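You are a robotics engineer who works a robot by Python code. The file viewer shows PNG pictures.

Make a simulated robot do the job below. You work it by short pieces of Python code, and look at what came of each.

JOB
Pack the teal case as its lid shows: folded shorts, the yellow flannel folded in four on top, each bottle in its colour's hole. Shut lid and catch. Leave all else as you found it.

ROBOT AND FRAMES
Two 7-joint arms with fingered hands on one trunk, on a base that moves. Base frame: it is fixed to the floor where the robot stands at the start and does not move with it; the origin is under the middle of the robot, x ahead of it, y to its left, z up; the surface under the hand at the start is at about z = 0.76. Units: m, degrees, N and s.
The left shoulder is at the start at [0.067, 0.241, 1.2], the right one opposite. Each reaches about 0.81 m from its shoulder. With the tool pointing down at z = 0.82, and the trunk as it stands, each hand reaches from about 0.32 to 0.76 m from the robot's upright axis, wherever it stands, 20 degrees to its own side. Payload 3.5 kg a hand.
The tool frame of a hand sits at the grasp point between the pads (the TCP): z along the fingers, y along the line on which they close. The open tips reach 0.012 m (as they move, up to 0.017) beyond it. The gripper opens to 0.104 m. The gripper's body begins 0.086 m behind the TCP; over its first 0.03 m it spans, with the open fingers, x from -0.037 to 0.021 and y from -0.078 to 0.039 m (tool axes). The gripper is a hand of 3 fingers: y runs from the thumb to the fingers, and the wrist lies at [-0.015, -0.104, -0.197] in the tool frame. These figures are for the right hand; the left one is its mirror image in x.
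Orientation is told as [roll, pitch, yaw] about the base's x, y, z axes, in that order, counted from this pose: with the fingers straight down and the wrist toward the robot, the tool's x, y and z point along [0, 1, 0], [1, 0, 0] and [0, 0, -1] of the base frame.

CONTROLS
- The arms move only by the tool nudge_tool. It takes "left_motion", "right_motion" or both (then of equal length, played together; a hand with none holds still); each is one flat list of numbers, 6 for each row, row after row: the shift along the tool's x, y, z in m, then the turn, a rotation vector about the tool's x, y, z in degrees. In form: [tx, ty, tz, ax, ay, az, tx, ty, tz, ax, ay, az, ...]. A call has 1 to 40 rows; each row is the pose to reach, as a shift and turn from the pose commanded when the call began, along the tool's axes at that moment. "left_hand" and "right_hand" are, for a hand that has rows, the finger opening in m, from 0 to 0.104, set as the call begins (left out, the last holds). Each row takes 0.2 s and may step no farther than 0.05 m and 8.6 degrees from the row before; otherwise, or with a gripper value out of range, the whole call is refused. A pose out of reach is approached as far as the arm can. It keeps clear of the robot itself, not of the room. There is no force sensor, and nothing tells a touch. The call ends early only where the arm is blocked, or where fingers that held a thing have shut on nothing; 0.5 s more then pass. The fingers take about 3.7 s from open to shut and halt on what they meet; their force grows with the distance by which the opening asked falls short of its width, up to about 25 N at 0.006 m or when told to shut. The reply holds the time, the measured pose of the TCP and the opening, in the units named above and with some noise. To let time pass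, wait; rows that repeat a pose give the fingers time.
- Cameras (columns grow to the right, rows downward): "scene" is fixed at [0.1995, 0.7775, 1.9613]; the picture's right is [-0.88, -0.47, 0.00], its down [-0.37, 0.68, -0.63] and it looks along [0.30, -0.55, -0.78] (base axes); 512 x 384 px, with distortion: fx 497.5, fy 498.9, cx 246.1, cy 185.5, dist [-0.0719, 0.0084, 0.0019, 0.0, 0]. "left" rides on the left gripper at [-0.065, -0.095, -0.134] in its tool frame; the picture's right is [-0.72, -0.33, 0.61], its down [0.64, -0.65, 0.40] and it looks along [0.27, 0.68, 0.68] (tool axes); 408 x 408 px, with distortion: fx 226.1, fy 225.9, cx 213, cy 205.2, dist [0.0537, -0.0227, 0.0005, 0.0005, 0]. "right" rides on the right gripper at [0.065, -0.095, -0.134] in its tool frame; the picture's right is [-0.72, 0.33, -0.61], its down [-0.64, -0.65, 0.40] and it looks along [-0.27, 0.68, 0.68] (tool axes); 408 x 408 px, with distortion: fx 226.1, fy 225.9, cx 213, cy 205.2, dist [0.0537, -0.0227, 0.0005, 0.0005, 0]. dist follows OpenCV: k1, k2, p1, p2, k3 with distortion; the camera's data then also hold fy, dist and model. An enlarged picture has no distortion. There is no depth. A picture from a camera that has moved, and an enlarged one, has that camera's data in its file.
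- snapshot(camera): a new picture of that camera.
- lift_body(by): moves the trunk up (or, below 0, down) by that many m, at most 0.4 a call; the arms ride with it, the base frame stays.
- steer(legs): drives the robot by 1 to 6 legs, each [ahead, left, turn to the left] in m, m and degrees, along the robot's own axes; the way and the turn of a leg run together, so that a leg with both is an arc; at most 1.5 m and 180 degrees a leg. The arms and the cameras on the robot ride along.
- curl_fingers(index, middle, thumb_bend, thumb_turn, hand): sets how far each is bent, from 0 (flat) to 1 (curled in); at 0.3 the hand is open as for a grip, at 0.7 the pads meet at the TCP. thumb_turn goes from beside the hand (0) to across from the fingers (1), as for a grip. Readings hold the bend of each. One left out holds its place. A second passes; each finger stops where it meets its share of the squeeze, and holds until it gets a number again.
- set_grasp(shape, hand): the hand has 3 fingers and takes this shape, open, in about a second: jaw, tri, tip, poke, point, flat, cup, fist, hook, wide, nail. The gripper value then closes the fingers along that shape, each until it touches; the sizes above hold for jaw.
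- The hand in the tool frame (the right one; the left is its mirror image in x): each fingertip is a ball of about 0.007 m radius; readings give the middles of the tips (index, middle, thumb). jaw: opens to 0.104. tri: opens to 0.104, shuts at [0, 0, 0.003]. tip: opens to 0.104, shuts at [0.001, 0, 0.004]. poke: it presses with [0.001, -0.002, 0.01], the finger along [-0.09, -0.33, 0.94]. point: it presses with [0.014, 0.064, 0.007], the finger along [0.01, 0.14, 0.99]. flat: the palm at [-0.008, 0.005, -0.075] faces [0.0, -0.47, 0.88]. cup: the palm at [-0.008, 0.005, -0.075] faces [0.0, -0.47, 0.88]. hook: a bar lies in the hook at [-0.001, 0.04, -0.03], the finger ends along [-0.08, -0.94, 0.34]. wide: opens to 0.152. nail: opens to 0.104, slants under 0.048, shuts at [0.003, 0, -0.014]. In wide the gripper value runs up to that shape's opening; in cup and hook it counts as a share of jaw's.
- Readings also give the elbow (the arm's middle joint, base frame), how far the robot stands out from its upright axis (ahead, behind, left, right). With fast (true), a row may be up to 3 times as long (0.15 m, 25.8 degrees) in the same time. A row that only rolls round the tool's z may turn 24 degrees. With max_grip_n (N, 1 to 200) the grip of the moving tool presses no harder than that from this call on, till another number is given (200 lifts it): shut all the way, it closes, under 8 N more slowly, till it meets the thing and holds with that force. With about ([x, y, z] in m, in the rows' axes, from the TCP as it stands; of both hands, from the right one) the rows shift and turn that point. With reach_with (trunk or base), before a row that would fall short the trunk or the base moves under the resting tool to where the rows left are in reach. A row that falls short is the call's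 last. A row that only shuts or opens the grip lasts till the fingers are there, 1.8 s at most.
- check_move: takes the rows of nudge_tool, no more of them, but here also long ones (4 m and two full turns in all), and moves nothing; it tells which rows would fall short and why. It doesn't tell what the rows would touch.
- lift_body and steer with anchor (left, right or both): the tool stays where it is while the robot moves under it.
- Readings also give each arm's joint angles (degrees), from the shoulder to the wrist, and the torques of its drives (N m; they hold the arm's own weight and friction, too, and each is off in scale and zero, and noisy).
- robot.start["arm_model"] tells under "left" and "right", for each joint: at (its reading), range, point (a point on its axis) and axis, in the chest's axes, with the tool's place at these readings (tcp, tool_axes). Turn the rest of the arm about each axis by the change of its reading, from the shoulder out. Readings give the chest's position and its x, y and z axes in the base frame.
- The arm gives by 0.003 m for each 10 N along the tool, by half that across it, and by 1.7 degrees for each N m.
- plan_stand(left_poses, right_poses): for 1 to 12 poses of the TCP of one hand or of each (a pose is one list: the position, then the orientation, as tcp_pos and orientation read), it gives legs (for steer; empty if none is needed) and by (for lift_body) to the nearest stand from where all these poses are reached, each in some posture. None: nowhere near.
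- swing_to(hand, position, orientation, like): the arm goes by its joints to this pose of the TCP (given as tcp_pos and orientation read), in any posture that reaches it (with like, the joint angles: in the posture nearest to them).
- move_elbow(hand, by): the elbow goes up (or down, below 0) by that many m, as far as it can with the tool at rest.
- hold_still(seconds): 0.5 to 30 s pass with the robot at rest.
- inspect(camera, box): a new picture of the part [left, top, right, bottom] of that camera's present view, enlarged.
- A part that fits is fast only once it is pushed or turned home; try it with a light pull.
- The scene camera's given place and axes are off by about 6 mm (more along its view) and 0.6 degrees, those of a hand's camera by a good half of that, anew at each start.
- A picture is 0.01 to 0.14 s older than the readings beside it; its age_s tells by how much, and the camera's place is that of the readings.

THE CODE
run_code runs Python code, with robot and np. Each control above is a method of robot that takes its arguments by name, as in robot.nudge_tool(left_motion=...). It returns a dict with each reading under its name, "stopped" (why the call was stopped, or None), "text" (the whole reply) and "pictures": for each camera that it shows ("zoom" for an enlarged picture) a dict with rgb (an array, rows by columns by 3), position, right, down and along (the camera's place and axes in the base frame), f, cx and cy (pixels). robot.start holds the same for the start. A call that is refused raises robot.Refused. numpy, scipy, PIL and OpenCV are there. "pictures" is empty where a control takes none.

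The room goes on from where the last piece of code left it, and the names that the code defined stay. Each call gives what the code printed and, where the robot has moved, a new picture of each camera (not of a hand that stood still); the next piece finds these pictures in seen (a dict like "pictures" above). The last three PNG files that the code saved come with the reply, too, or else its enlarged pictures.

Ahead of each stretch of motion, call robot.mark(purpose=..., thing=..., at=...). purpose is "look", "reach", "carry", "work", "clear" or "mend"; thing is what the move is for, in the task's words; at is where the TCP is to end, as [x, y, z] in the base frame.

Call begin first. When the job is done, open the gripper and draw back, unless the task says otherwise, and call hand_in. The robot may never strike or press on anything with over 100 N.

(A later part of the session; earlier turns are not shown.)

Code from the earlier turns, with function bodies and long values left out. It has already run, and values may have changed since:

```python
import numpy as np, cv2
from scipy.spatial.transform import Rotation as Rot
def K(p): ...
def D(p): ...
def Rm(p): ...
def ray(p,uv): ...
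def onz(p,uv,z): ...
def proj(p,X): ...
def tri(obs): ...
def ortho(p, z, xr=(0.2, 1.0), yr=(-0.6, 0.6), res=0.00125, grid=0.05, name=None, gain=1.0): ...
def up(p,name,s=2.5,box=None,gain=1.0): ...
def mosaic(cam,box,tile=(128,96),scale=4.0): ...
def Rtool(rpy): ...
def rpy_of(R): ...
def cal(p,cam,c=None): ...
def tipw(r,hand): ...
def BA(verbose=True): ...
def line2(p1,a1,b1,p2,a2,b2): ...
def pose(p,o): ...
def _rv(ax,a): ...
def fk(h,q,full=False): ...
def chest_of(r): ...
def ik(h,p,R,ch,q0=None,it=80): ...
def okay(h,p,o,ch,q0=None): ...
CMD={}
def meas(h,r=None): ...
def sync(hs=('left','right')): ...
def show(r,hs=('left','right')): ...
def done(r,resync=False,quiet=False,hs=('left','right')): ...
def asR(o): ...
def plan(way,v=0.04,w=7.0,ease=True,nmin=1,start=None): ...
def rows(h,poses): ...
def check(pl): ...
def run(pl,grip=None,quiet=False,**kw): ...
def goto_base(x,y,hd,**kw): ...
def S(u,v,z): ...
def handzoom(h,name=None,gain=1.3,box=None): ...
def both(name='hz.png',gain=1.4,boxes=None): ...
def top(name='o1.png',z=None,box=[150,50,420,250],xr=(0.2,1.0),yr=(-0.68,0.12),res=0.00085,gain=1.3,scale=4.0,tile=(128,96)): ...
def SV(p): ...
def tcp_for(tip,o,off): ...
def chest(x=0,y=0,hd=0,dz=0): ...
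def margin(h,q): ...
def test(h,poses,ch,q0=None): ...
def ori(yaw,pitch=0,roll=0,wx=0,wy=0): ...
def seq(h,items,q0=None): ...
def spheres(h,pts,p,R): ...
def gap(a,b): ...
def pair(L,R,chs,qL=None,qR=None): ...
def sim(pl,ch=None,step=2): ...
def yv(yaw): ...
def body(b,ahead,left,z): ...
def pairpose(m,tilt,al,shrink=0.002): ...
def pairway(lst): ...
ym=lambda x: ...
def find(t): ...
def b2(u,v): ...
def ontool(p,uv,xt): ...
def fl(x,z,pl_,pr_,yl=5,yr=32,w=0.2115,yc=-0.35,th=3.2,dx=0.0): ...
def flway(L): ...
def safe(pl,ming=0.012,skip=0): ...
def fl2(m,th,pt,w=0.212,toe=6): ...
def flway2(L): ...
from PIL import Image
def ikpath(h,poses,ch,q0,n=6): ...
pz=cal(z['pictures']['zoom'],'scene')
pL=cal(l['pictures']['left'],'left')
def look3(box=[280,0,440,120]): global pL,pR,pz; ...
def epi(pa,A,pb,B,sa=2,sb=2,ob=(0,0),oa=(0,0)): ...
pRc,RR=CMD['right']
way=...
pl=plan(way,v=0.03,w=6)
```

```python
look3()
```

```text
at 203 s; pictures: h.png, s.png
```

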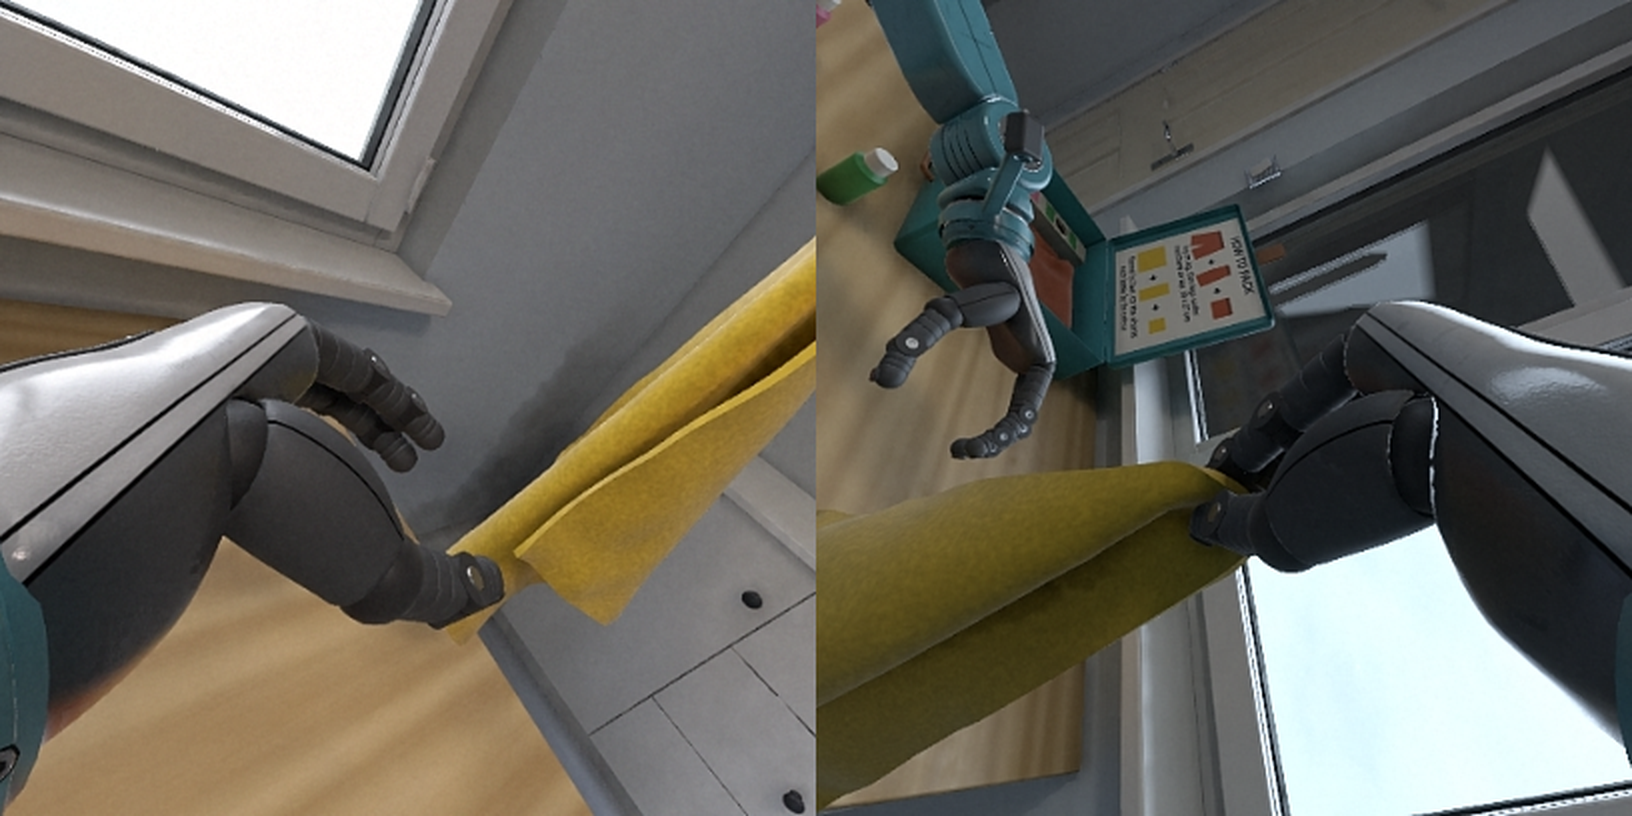

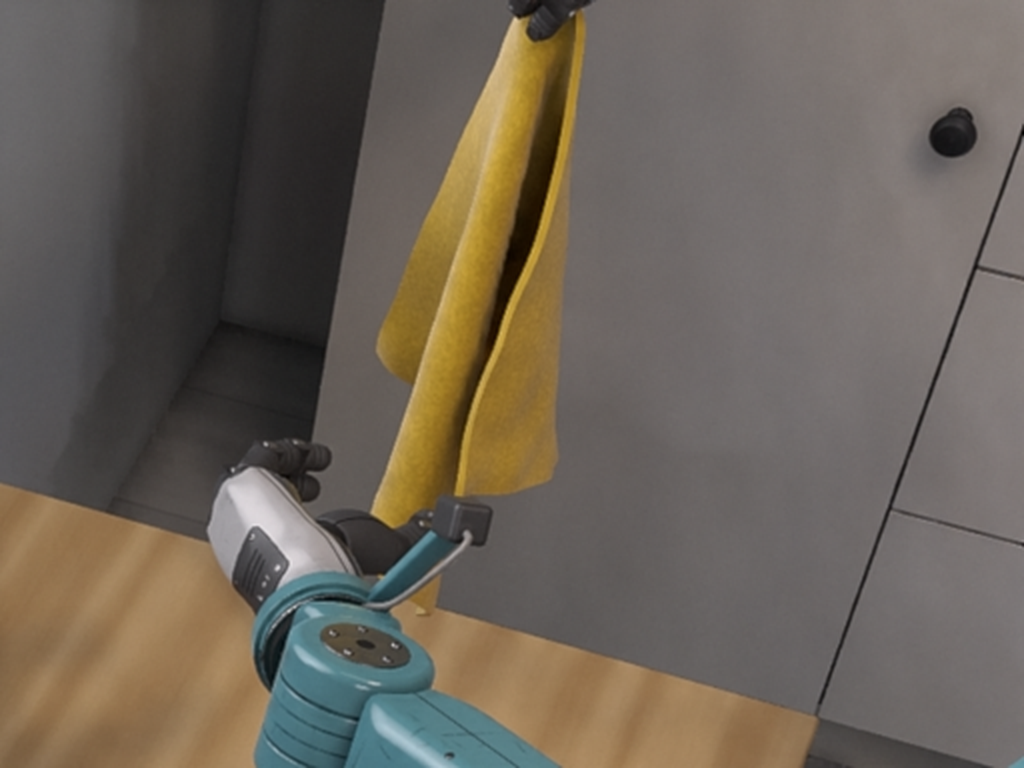

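```python
look3()
print('C',tri([(pz,(459/2,496/2)),(pL,(516/2,551/2))]))
print('DC'); e1=epi(pz,[(462,470),(467,430),(483,378),(510,305),(540,235)],pL,[(516,551),(545,525),(580,495),(620,468),(665,445),(710,412),(760,382),(815,345)])
print('2nd'); e2=epi(pz,[(375,500),(400,435),(430,335),(460,250)],pL,[(448,551),(500,510),(545,470),(590,430),(650,380),(720,325),(815,255)])
print('foldtip',tri([(pz,(550/2,478/2)),(pL,(610/2,624/2))]))
```

```text
C (array([ 0.4575, -0.3537,  1.0545]), array([0.0035, 0.0035]))
DC
(462, 470) [ 0.457 -0.357  1.07 ] 0.0 [673. 439.]
(467, 430) [ 0.471 -0.41   1.051] 0.0 [650. 453.]
(483, 378) [ 0.476 -0.442  1.058] 0.0 [705. 416.]
(510, 305) [ 0.478 -0.472  1.079] 0.0 [798. 357.]
(540, 235) [ 0.485 -0.526  1.083] 0.0022 [813. 346.]
2nd
(375, 500) [ 0.536 -0.516  0.909] 0.0001 [470. 534.]
(400, 435) [ 0.529 -0.515  0.956] 0.0001 [520. 492.]
(430, 335) [ 0.527 -0.528  1.009] 0.0 [600. 422.]
(460, 250) [ 0.522 -0.536  1.056] 0.0001 [684. 353.]
foldtip (array([ 0.4609, -0.5816,  0.9061]), array([0., 0.]))
at 203 s; pictures: h.png, s.png
```

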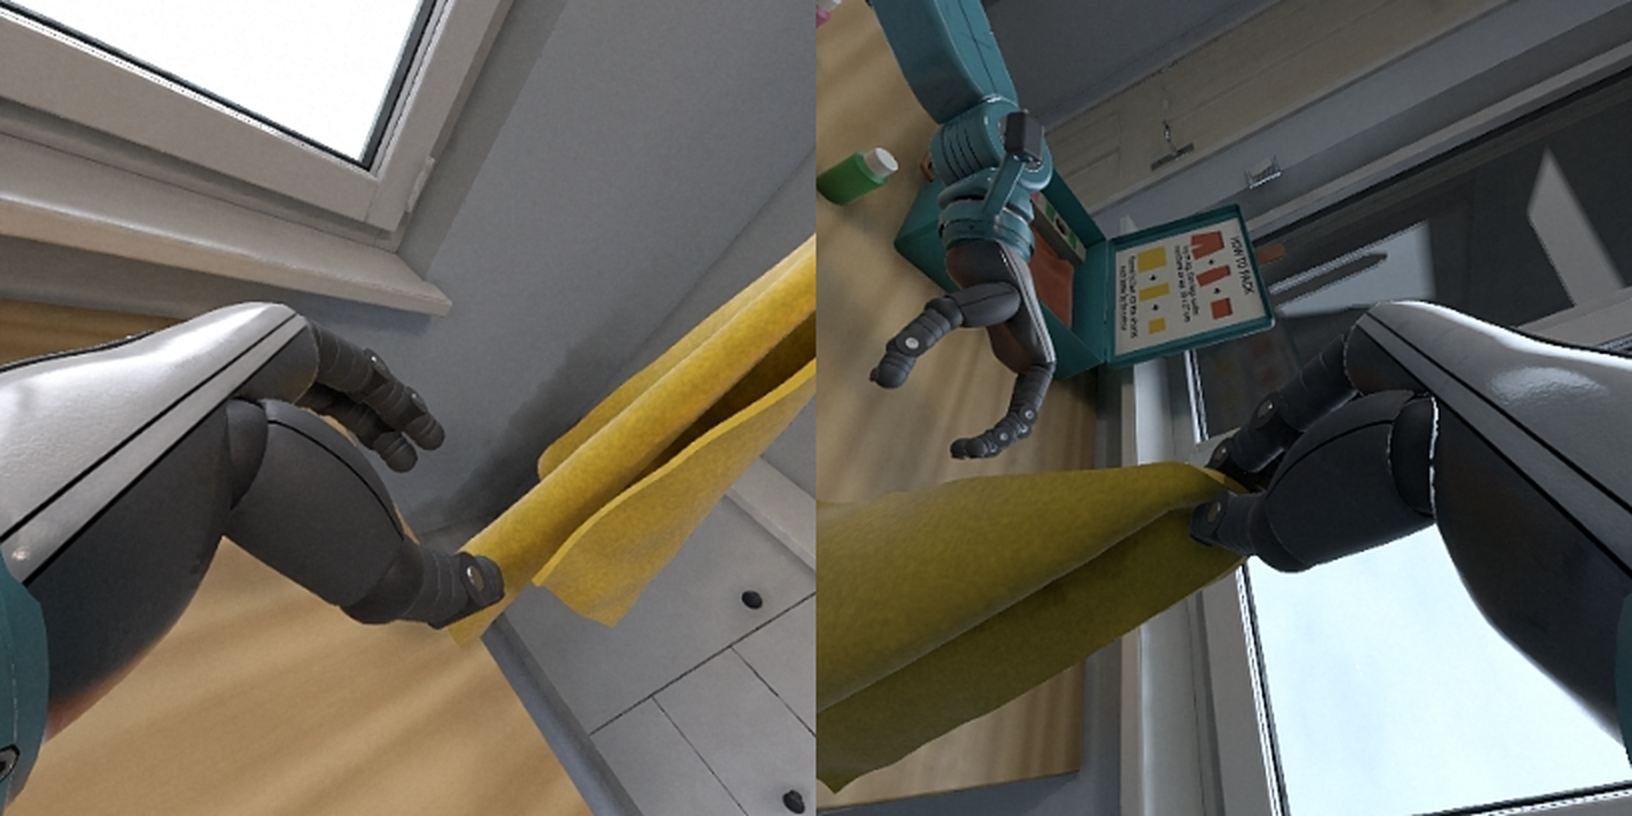

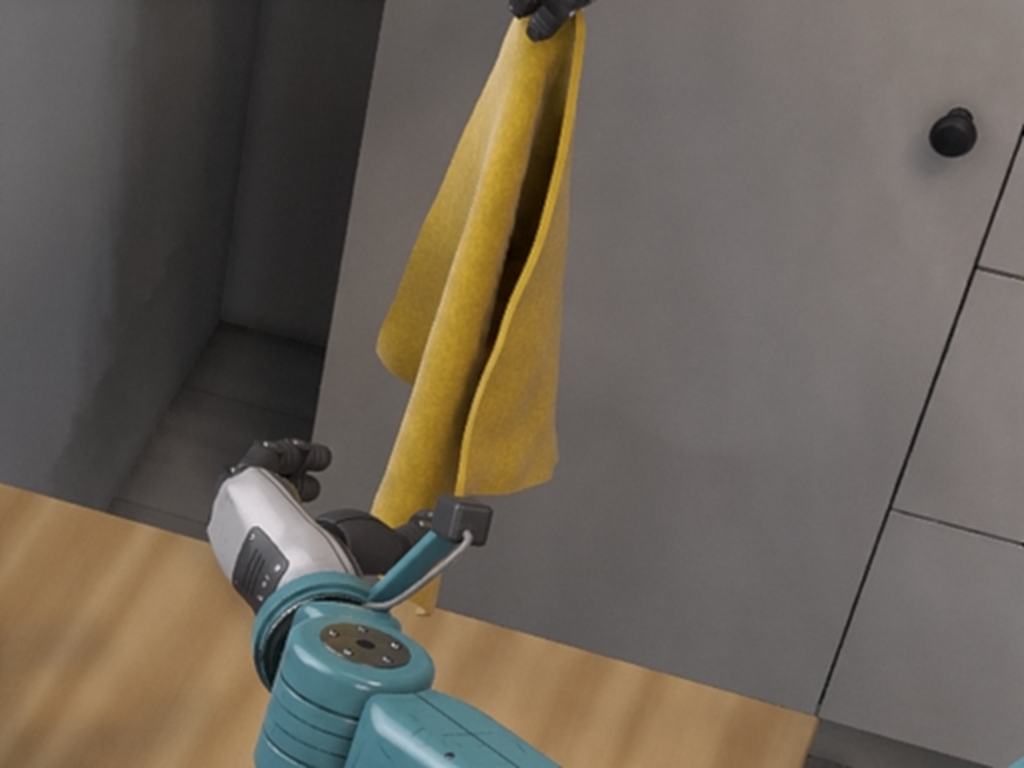

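```python
look3()
print('C',tri([(pz,(459/2,496/2)),(pL,(533/2,580/2))]))
D=np.array([0.514,-0.573,1.166])
for zc in [0.92,0.93,0.94,0.95,0.96]:
    a=onz(pL,(533/2,580/2),zc); c=onz(pz,(459/2,496/2),zc); print(zc,np.round(a,3),round(np.linalg.norm(a-D),3),np.round(c,3),round(np.linalg.norm(c-D),3))
print('DC'); e1=epi(pz,[(462,470),(467,430),(483,378),(510,305),(540,235)],pL,[(533,580),(552,560),(575,530),(610,502),(665,470),(710,432),(760,402),(815,362)])
print('2nd'); e2=epi(pz,[(375,500),(400,435),(430,335),(460,250)],pL,[(455,548),(500,513),(545,478),(590,437),(650,390),(720,335),(815,262)])
print('foldtip',tri([(pz,(550/2,478/2)),(pL,(613/2,627/2))]))
```

```text
C (array([ 0.4981, -0.5397,  0.9098]), array([0.0004, 0.0004]))
Traceback (most recent call last):
  File "code116", line 5, in <module>
    a=onz(pL,(533/2,580/2),zc); c=onz(pz,(459/2,496/2),zc); print(zc,np.round(a,3),round(np.linalg.norm(a-D),3),np.round(c,3),round(np.linalg.norm(c-D),3))
  File "code4", line 15, in onz
    o,d=ray(p,uv); return o+d*(z-o[2])/d[2]
        ~~~^^^^^^
  File "code4", line 12, in ray
    n=cv2.undistortPoints(np.array([[uv]],float),K(p),D(p))[0,0]
                                                      ~^^^
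TypeError: 'numpy.ndarray' object is not callable
at 203 s; pictures: h.png, s.png
```

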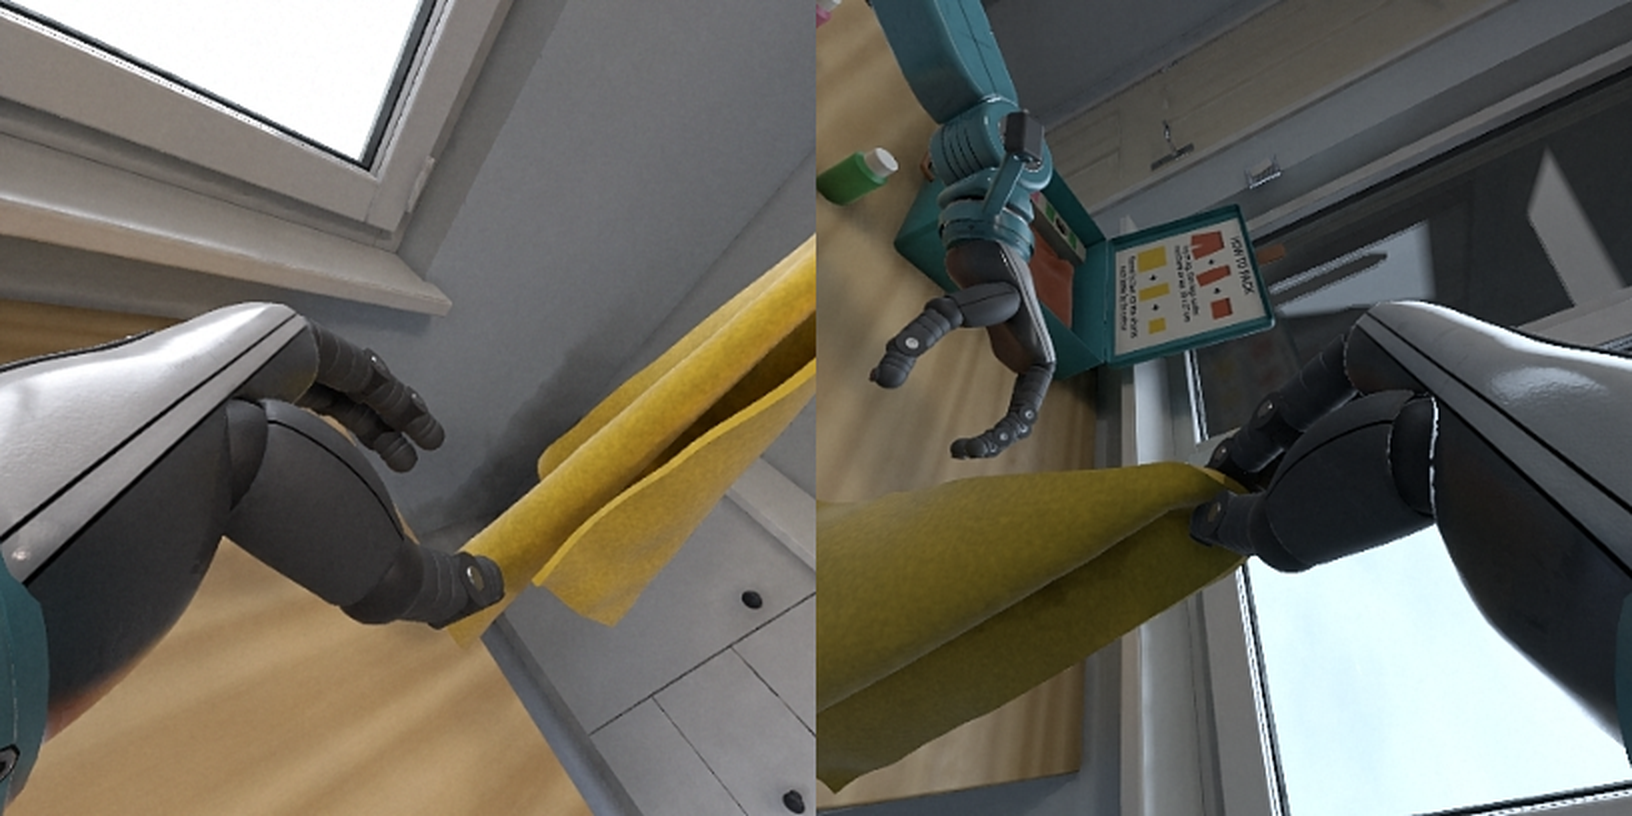

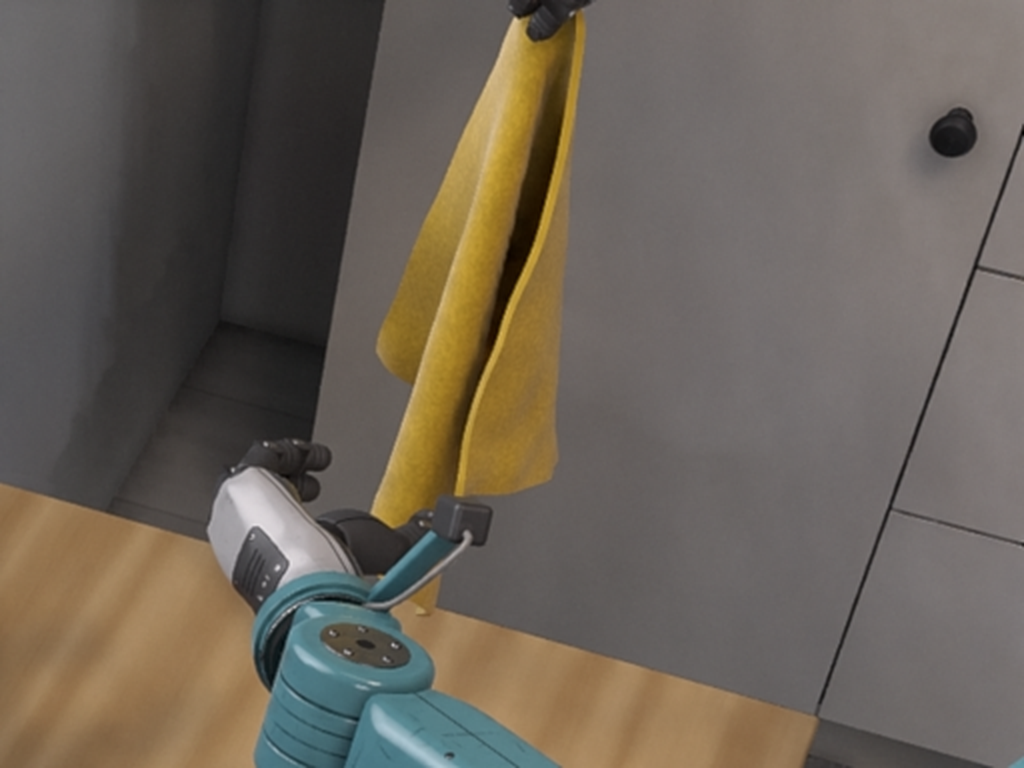

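```python
print(pL.keys(), pz.keys())
def D(p):
    d=p.get('dist',None)
    return np.zeros(5) if d is None else np.array(d,float)
import types
G=globals(); used={}
for n,f in list(G.items()):
    if isinstance(f,types.FunctionType) and f.__globals__ is G:
        for ins in dis.get_instructions(f):
            if ins.opname=='LOAD_GLOBAL' and ins.argval in G and not callable(G[ins.argval]) and not isinstance(G[ins.argval],types.ModuleType):
                used.setdefault(ins.argval,[]).append(n)
print({k:sorted(set(v)) for k,v in used.items()})
print('C',tri([(pz,(459/2,496/2)),(pL,(533/2,580/2))]))
Dg=np.array([0.514,-0.573,1.166])
for zc in [0.90,0.91,0.92,0.93,0.94]:
    a=onz(pL,(533/2,580/2),zc); c=onz(pz,(459/2,496/2),zc); print(zc,np.round(a,3),round(np.linalg.norm(a-Dg),3),np.round(c,3),round(np.linalg.norm(c-Dg),3))
print('DC'); e1=epi(pz,[(462,470),(467,430),(483,378),(510,305),(540,235)],pL,[(533,580),(552,560),(575,530),(610,502),(665,470),(710,432),(760,402),(815,362)])
print('2nd'); e2=epi(pz,[(375,500),(400,435),(430,335),(460,250)],pL,[(455,548),(500,513),(545,478),(590,437),(650,390),(720,335),(815,262)])
print('foldtip',tri([(pz,(550/2,478/2)),(pL,(613/2,627/2))]))
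```

```text
dict_keys(['position', 'right', 'down', 'along', 'f', 'cx', 'cy', 'fy', 'dist', 'model', 'age_s', 'rgb']) dict_keys(['position', 'right', 'down', 'along', 'f', 'cx', 'cy', 'age_s', 'rgb'])
Traceback (most recent call last):
  File "code117", line 9, in <module>
    for ins in dis.get_instructions(f):
               ^^^
NameError: name 'dis' is not defined. Did you forget to import 'dis'?
at 203 s; pictures: none, as the robot has not moved
```

```python
import dis
used={}
for n_,f_ in list(G.items()):
    if isinstance(f_,types.FunctionType) and f_.__globals__ is G:
        for ins in dis.get_instructions(f_):
            if ins.opname=='LOAD_GLOBAL' and ins.argval in G and not callable(G[ins.argval]) and not isinstance(G[ins.argval],types.ModuleType):
                used.setdefault(ins.argval,[]).append(n_)
print({k:sorted(set(v)) for k,v in used.items()})
print([n_ for n_,f_ in G.items() if isinstance(f_,types.FunctionType)])
print('C',tri([(pz,(459/2,496/2)),(pL,(533/2,580/2))]))
Dg=np.array([0.514,-0.573,1.166])
for zc in [0.90,0.91,0.92,0.93,0.94]:
    a=onz(pL,(533/2,580/2),zc); c=onz(pz,(459/2,496/2),zc); print(zc,np.round(a,3),round(np.linalg.norm(a-Dg),3),np.round(c,3),round(np.linalg.norm(c-Dg),3))
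print('DC'); e1=epi(pz,[(462,470),(467,430),(483,378),(510,305),(540,235)],pL,[(533,580),(552,560),(575,530),(610,502),(665,470),(710,432),(760,402),(815,362)])
print('2nd'); e2=epi(pz,[(375,500),(400,435),(430,335),(460,250)],pL,[(455,548),(500,513),(545,478),(590,437),(650,390),(720,335),(815,262)])
print('foldtip',tri([(pz,(550/2,478/2)),(pL,(613/2,627/2))]))
```

```text
{'robot': ['check', 'goto_base', 'handzoom', 'look3', 'mosaic', 'run'], 'R0': ['Rtool', 'rpy_of'], 'CAL': ['BA', 'cal'], 'OBS': ['BA'], '_M': ['fk', 'ik', 'margin'], 'LAST': ['done', 'goto_base', 'meas', 'sim'], 'CMD': ['plan', 'rows', 'run', 'sim', 'sync'], 'LOG': ['done', 'find'], 'C0': ['S', 'SV'], 'U': ['S', 'SV'], 'V': ['S', 'SV'], 'Z': ['S'], 'ax': ['pairpose'], 'G0': ['pairpose'], 'm0': ['pairpose'], 'Rr': ['ontool'], 'p0': ['ontool']}
['K', 'D', 'Rm', 'ray', 'onz', 'proj', 'tri', 'ortho', 'up', 'mosaic', 'least_squares', 'Rtool', 'rpy_of', 'cal', 'tipw', 'BA', 'line2', 'pose', '_rv', 'fk', 'chest', 'chest_of', 'ik', 'okay', 'meas', 'sync', 'show', 'done', 'asR', 'plan', 'rows', 'check', 'run', 'goto_base', 'S', 'handzoom', 'both', 'top', 'SV', 'tcp_for', 'margin', 'test', 'ori', 'seq', 'spheres', 'gap', 'pair', 'b2', 'sim', 'yv', 'body', 'pairpose', 'pairway', 'ym', 'find', 'ontool', 'fl', 'flway', 'safe', 'fl2', 'flway2', 'f', 'ikpath', 'look3', 'epi']
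C (array([ 0.4981, -0.5397,  0.9098]), array([0.0004, 0.0004]))
0.9 [ 0.501 -0.553  0.9  ] 0.267 [ 0.5   -0.552  0.9  ] 0.267
0.91 [ 0.498 -0.539  0.91 ] 0.259 [ 0.498 -0.54   0.91 ] 0.259
0.92 [ 0.495 -0.526  0.92 ] 0.251 [ 0.495 -0.527  0.92 ] 0.251
0.93 [ 0.492 -0.513  0.93 ] 0.244 [ 0.492 -0.515  0.93 ] 0.244
0.94 [ 0.489 -0.5    0.94 ] 0.239 [ 0.489 -0.502  0.94 ] 0.238
DC
(462, 470) [ 0.511 -0.594  0.884] 0.0 [545. 567.]
(467, 430) [ 0.52  -0.625  0.886] 0.0 [562. 547.]
(483, 378) [ 2.521 -9.432 -5.61 ] 0.0001 [538. 575.]
(510, 305) [ 0.508 -0.607  0.984] 0.0 [658. 474.]
(540, 235) [ 0.485 -0.535  1.077] 0.0 [809. 366.]
2nd
(375, 500) [ 0.538 -0.524  0.903] 0.0001 [471. 535.]
(400, 435) [ 0.532 -0.529  0.945] 0.0001 [520. 497.]
(430, 335) [ 0.531 -0.545  0.997] 0.0 [595. 433.]
(460, 250) [ 0.527 -0.557  1.042] 0.0 [670. 375.]
foldtip (array([ 0.4587, -0.5711,  0.9138]), array([0.0005, 0.0005]))
at 203 s; pictures: none, as the robot has not moved
```

```python
a=robot.inspect(camera='right',box=[0,200,200,400]); b_=robot.inspect(camera='left',box=[215,190,355,330])
ia=np.clip(a['pictures']['zoom']['rgb']*2.0,0,255).astype(np.uint8); ib=np.clip(b_['pictures']['zoom']['rgb']*1.3,0,255).astype(np.uint8)
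Image.fromarray(np.hstack([ia,ib])).resize((1632,816),Image.LANCZOS).save('hz.png')
zR=cal(a['pictures']['zoom'],'right'); zL=cal(b_['pictures']['zoom'],'left')
z=robot.inspect(camera='scene',box=[310,35,390,95])
Image.fromarray(np.clip(z['pictures']['zoom']['rgb']*1.3,0,255).astype(np.uint8)).resize((1024,768),Image.LANCZOS).save('s.png'); zS=cal(z['pictures']['zoom'],'scene')
print(proj(zR,np.array([[0.497,-0.535,0.914],[0.525,-0.525,0.914]]))*2)
```

```text
[[-152.0611  358.8469]
 [ -14.5649  353.6503]]
at 203 s; pictures: hz.png, s.png
```

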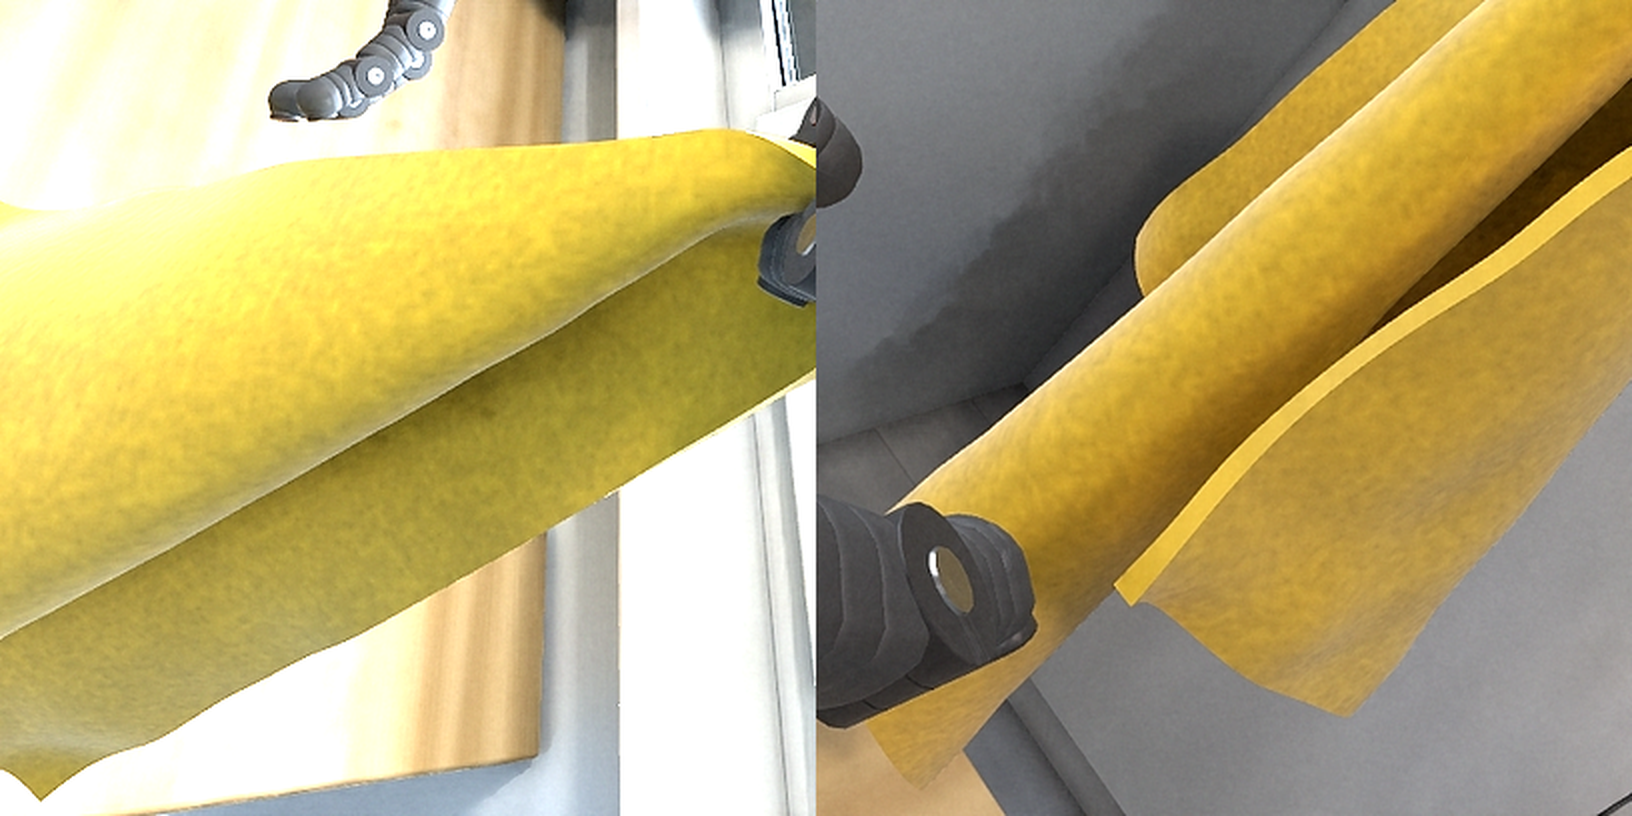

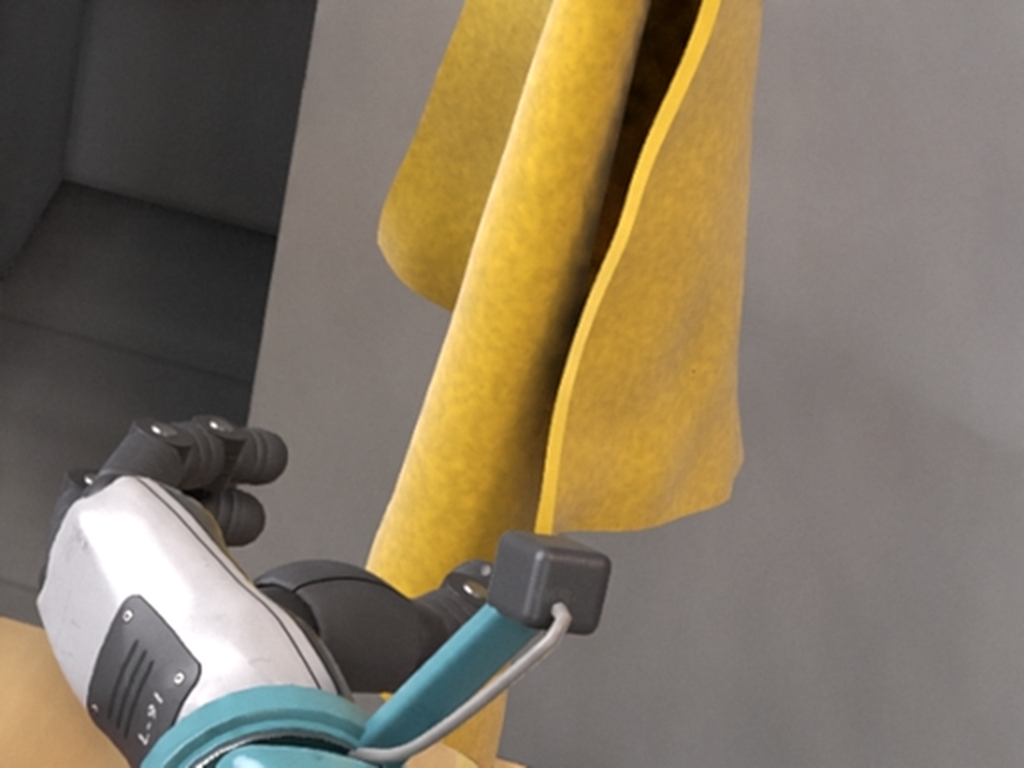

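```python
sil=[(730,128),(620,140),(480,147),(300,160),(180,190),(60,210),(0,205)]
e=epi(zR,sil,zS,[(543,533),(552,450),(568,370),(600,285),(635,200),(665,120),(712,0),(760,-130),(790,-250),(800,-400)])
print()
e=epi(zR,sil,zL,[(1122,592),(1180,520),(1250,440),(1330,370),(1420,312),(1500,255),(1632,155),(1800,20),(2000,-140)],ob=(816,0))
print('A',[np.round(onz(zR,(40/2,798/2),zc),3) for zc in (0.90,0.92,0.94)])
```

```text
(730, 128) [ 0.49  -0.565  1.163] 0.0003 [ 799. -380.]
(620, 140) [ 0.486 -0.563  1.144] 0.0 [ 793. -298.]
(480, 147) [ 0.483 -0.555  1.117] 0.0 [ 771. -175.]
(300, 160) [ 0.486 -0.539  1.067] 0.0001 [698.  36.]
(180, 190) [ 0.49  -0.53   1.027] 0.0 [638. 191.]
(60, 210) [ 0.495 -0.515  0.977] 0.0 [566. 382.]
(0, 205) [ 0.492 -0.508  0.956] 0.0 [550. 469.]

(730, 128) [ 0.501 -0.551  1.123] 0.0318 [2000. -140.]
(620, 140) [ 0.499 -0.547  1.111] 0.0207 [2000. -140.]
(480, 147) [ 0.492 -0.544  1.099] 0.0071 [2000. -140.]
(300, 160) [ 0.489 -0.536  1.064] 0.0 [1799.   21.]
(180, 190) [ 0.491 -0.529  1.027] 0.0 [1567.  204.]
(60, 210) [ 0.494 -0.516  0.978] 0.0 [1293.  403.]
(0, 205) [ 0.492 -0.508  0.956] 0.0 [1194.  504.]
A [array([ 0.59 , -0.622,  0.9  ]), array([ 0.577, -0.624,  0.92 ]), array([ 0.563, -0.626,  0.94 ])]
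at 203 s; pictures: none, as the robot has not moved
```

```python
RLp=ori(-20,0,-72)
tipT=np.array([0.497,-0.5335,0.95])
pG=tipT-RLp@np.array([0.003,0.025,0.004])
pPre=pG-RLp[:,2]*0.04
print(pG,pPre)
pl=plan({'left':[(pPre,RLp)]},v=0.02,w=6)
if safe(pl):
    robot.mark(purpose='mend',thing='yellow flannel',at=pG.round(3).tolist())
    r=run(pl,grip={'left':0.035})
print(tipw(r,'left'))
look3([310,35,390,95])
_=handzoom('left','hz.png',1.3,[170,160,350,340])
```

```text
[ 0.4745 -0.5222  0.9541] [ 0.4875 -0.4865  0.9664]
min gap 0.189 at 4 elbow z min {'left': np.float64(1.063), 'right': np.float64(1.316)}
5 rows: every row is in reach
left fingertips at the last pose, as now bent (base frame): [[0.518, -0.503, 0.971], [0.519, -0.498, 0.955], [0.456, -0.477, 0.966]]
t 203.9 stopped None base [0.0034, -0.5809, 3.2] chest [0.0442, -0.5739, 1.2216]
  left [0.4882, -0.487, 0.9668] [-72.1, 0.1, -19.8] gap 0.0355 bend [0.57, 0.57, 0.56, 1.0] 
     tips [[-0.006, 0.0255, 0.0041], [0.0113, 0.0235, 0.0039], [-0.0009, -0.0249, 0.0035]] 
     q [52.6, 43.8, -63.8, 87.7, 136.2, -36.0, -4.3] tq [15.07, 4.0, 3.51, 3.9, 0.29, 0.09, -0.09] elb [0.217, -0.132, 1.065]
   err left [ 0.7 -0.5  0.4]
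[[ 0.5103 -0.501   0.9712]
 [ 0.5102 -0.4952  0.9548]
 [ 0.4635 -0.482   0.9666]]
at 204 s; pictures: scene, left, h.png, s.png, hz.png
```

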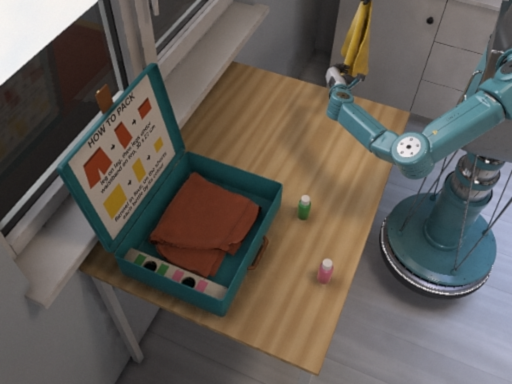

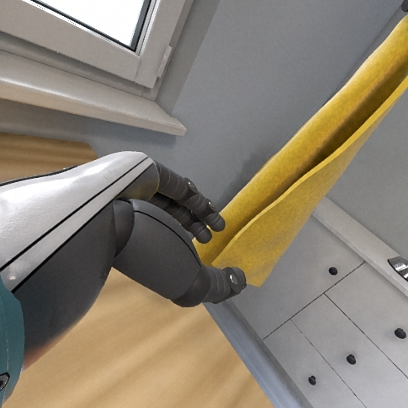

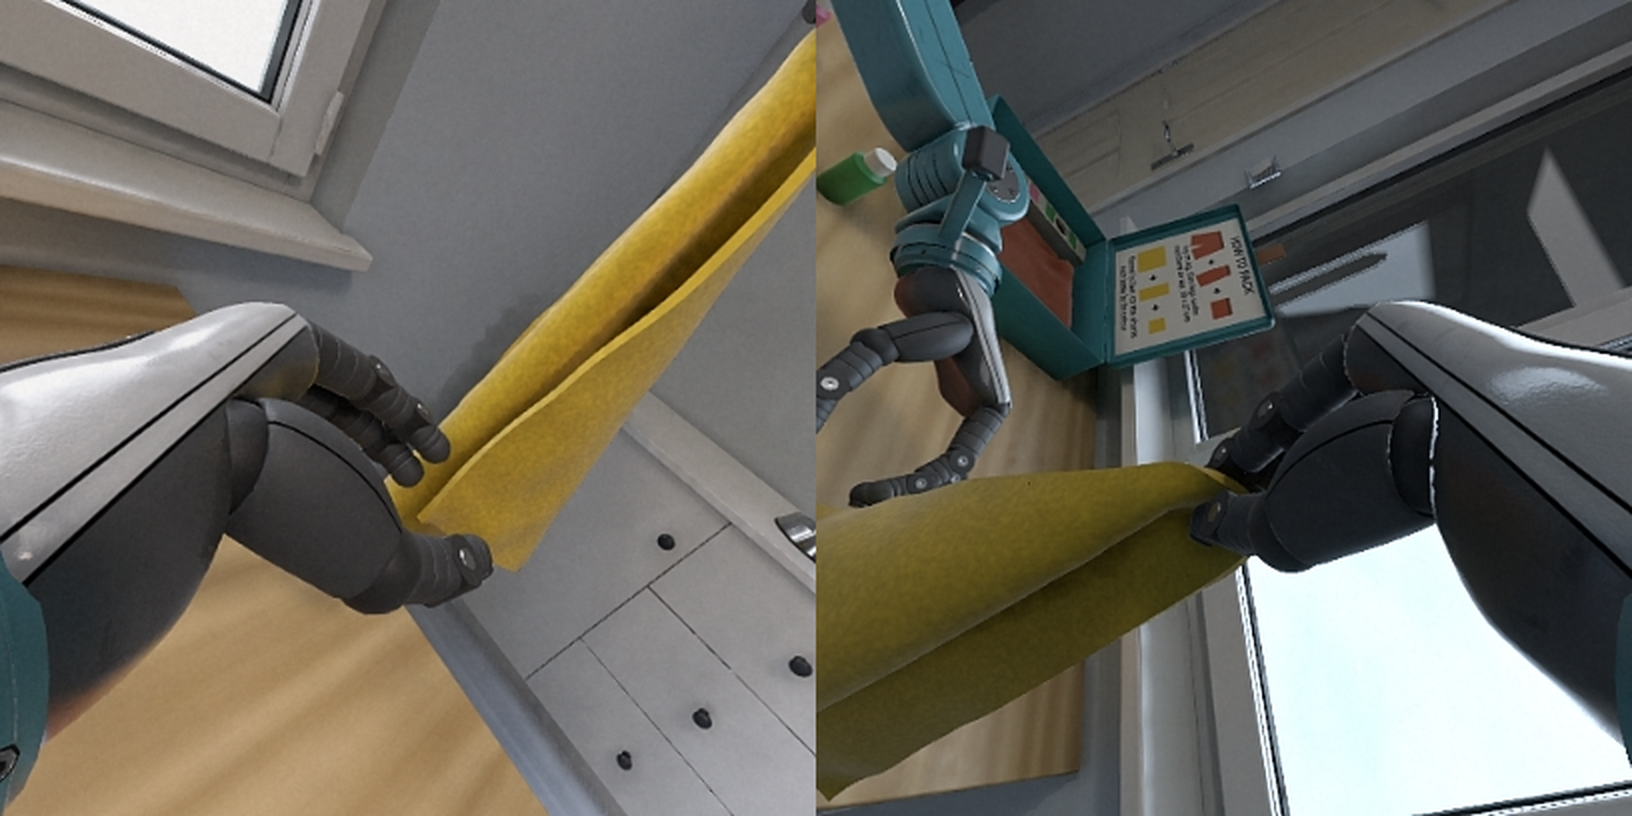

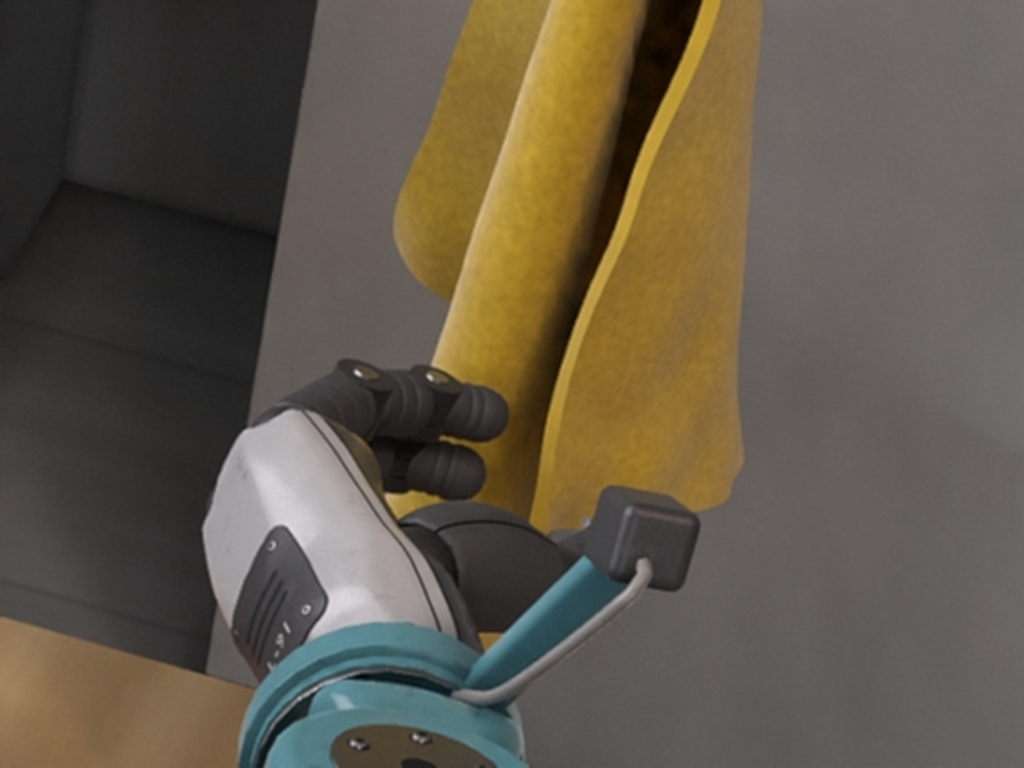

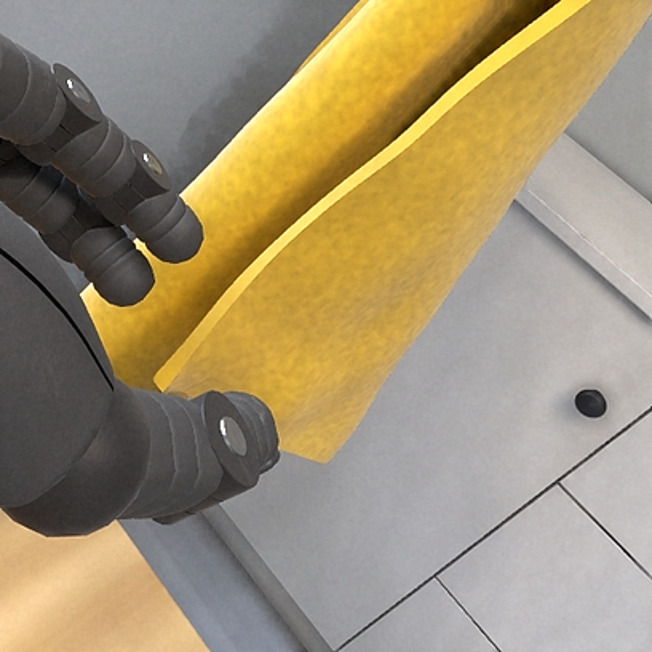

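```python
print('C',tri([(zL,((1122-816)/2,592/2)),(pL,(417/2,517/2))]))
pG2=pG+np.array([-0.001,-0.002,0.0])
pl=plan({'left':[(pG2,RLp)]},v=0.012,w=6)
r=run(pl,quiet=True)
r=run({'left':[(pG2,RLp)]},grip={'left':0.0})
look3([310,35,390,95])
_=handzoom('left','hz.png',1.3,[170,160,350,340])
```

```text
C (array([ 0.4815, -0.4653,  0.968 ]), array([0.0021, 0.0021]))
   err left [ 1.4 -0.4  0.6]
t 208.0 stopped None base [0.0034, -0.5809, 3.2] chest [0.0442, -0.5739, 1.2216]
  left [0.475, -0.5243, 0.9547] [-72.1, 0.1, -19.8] gap 0.0 bend [0.7, 0.71, 0.69, 1.0] 
     tips [[-0.0069, 0.0028, 0.0041], [0.0107, 0.0015, 0.0036], [-0.0009, -0.0114, 0.0041]] 
     q [51.7, 41.1, -66.5, 90.7, 132.3, -29.9, -1.7] tq [15.64, 3.52, 3.46, 3.84, 0.22, 0.07, -0.11] elb [0.221, -0.144, 1.055]
   err left [ 1.5 -0.1  0.6]
at 209 s; pictures: scene, left, h.png, s.png, hz.png
```

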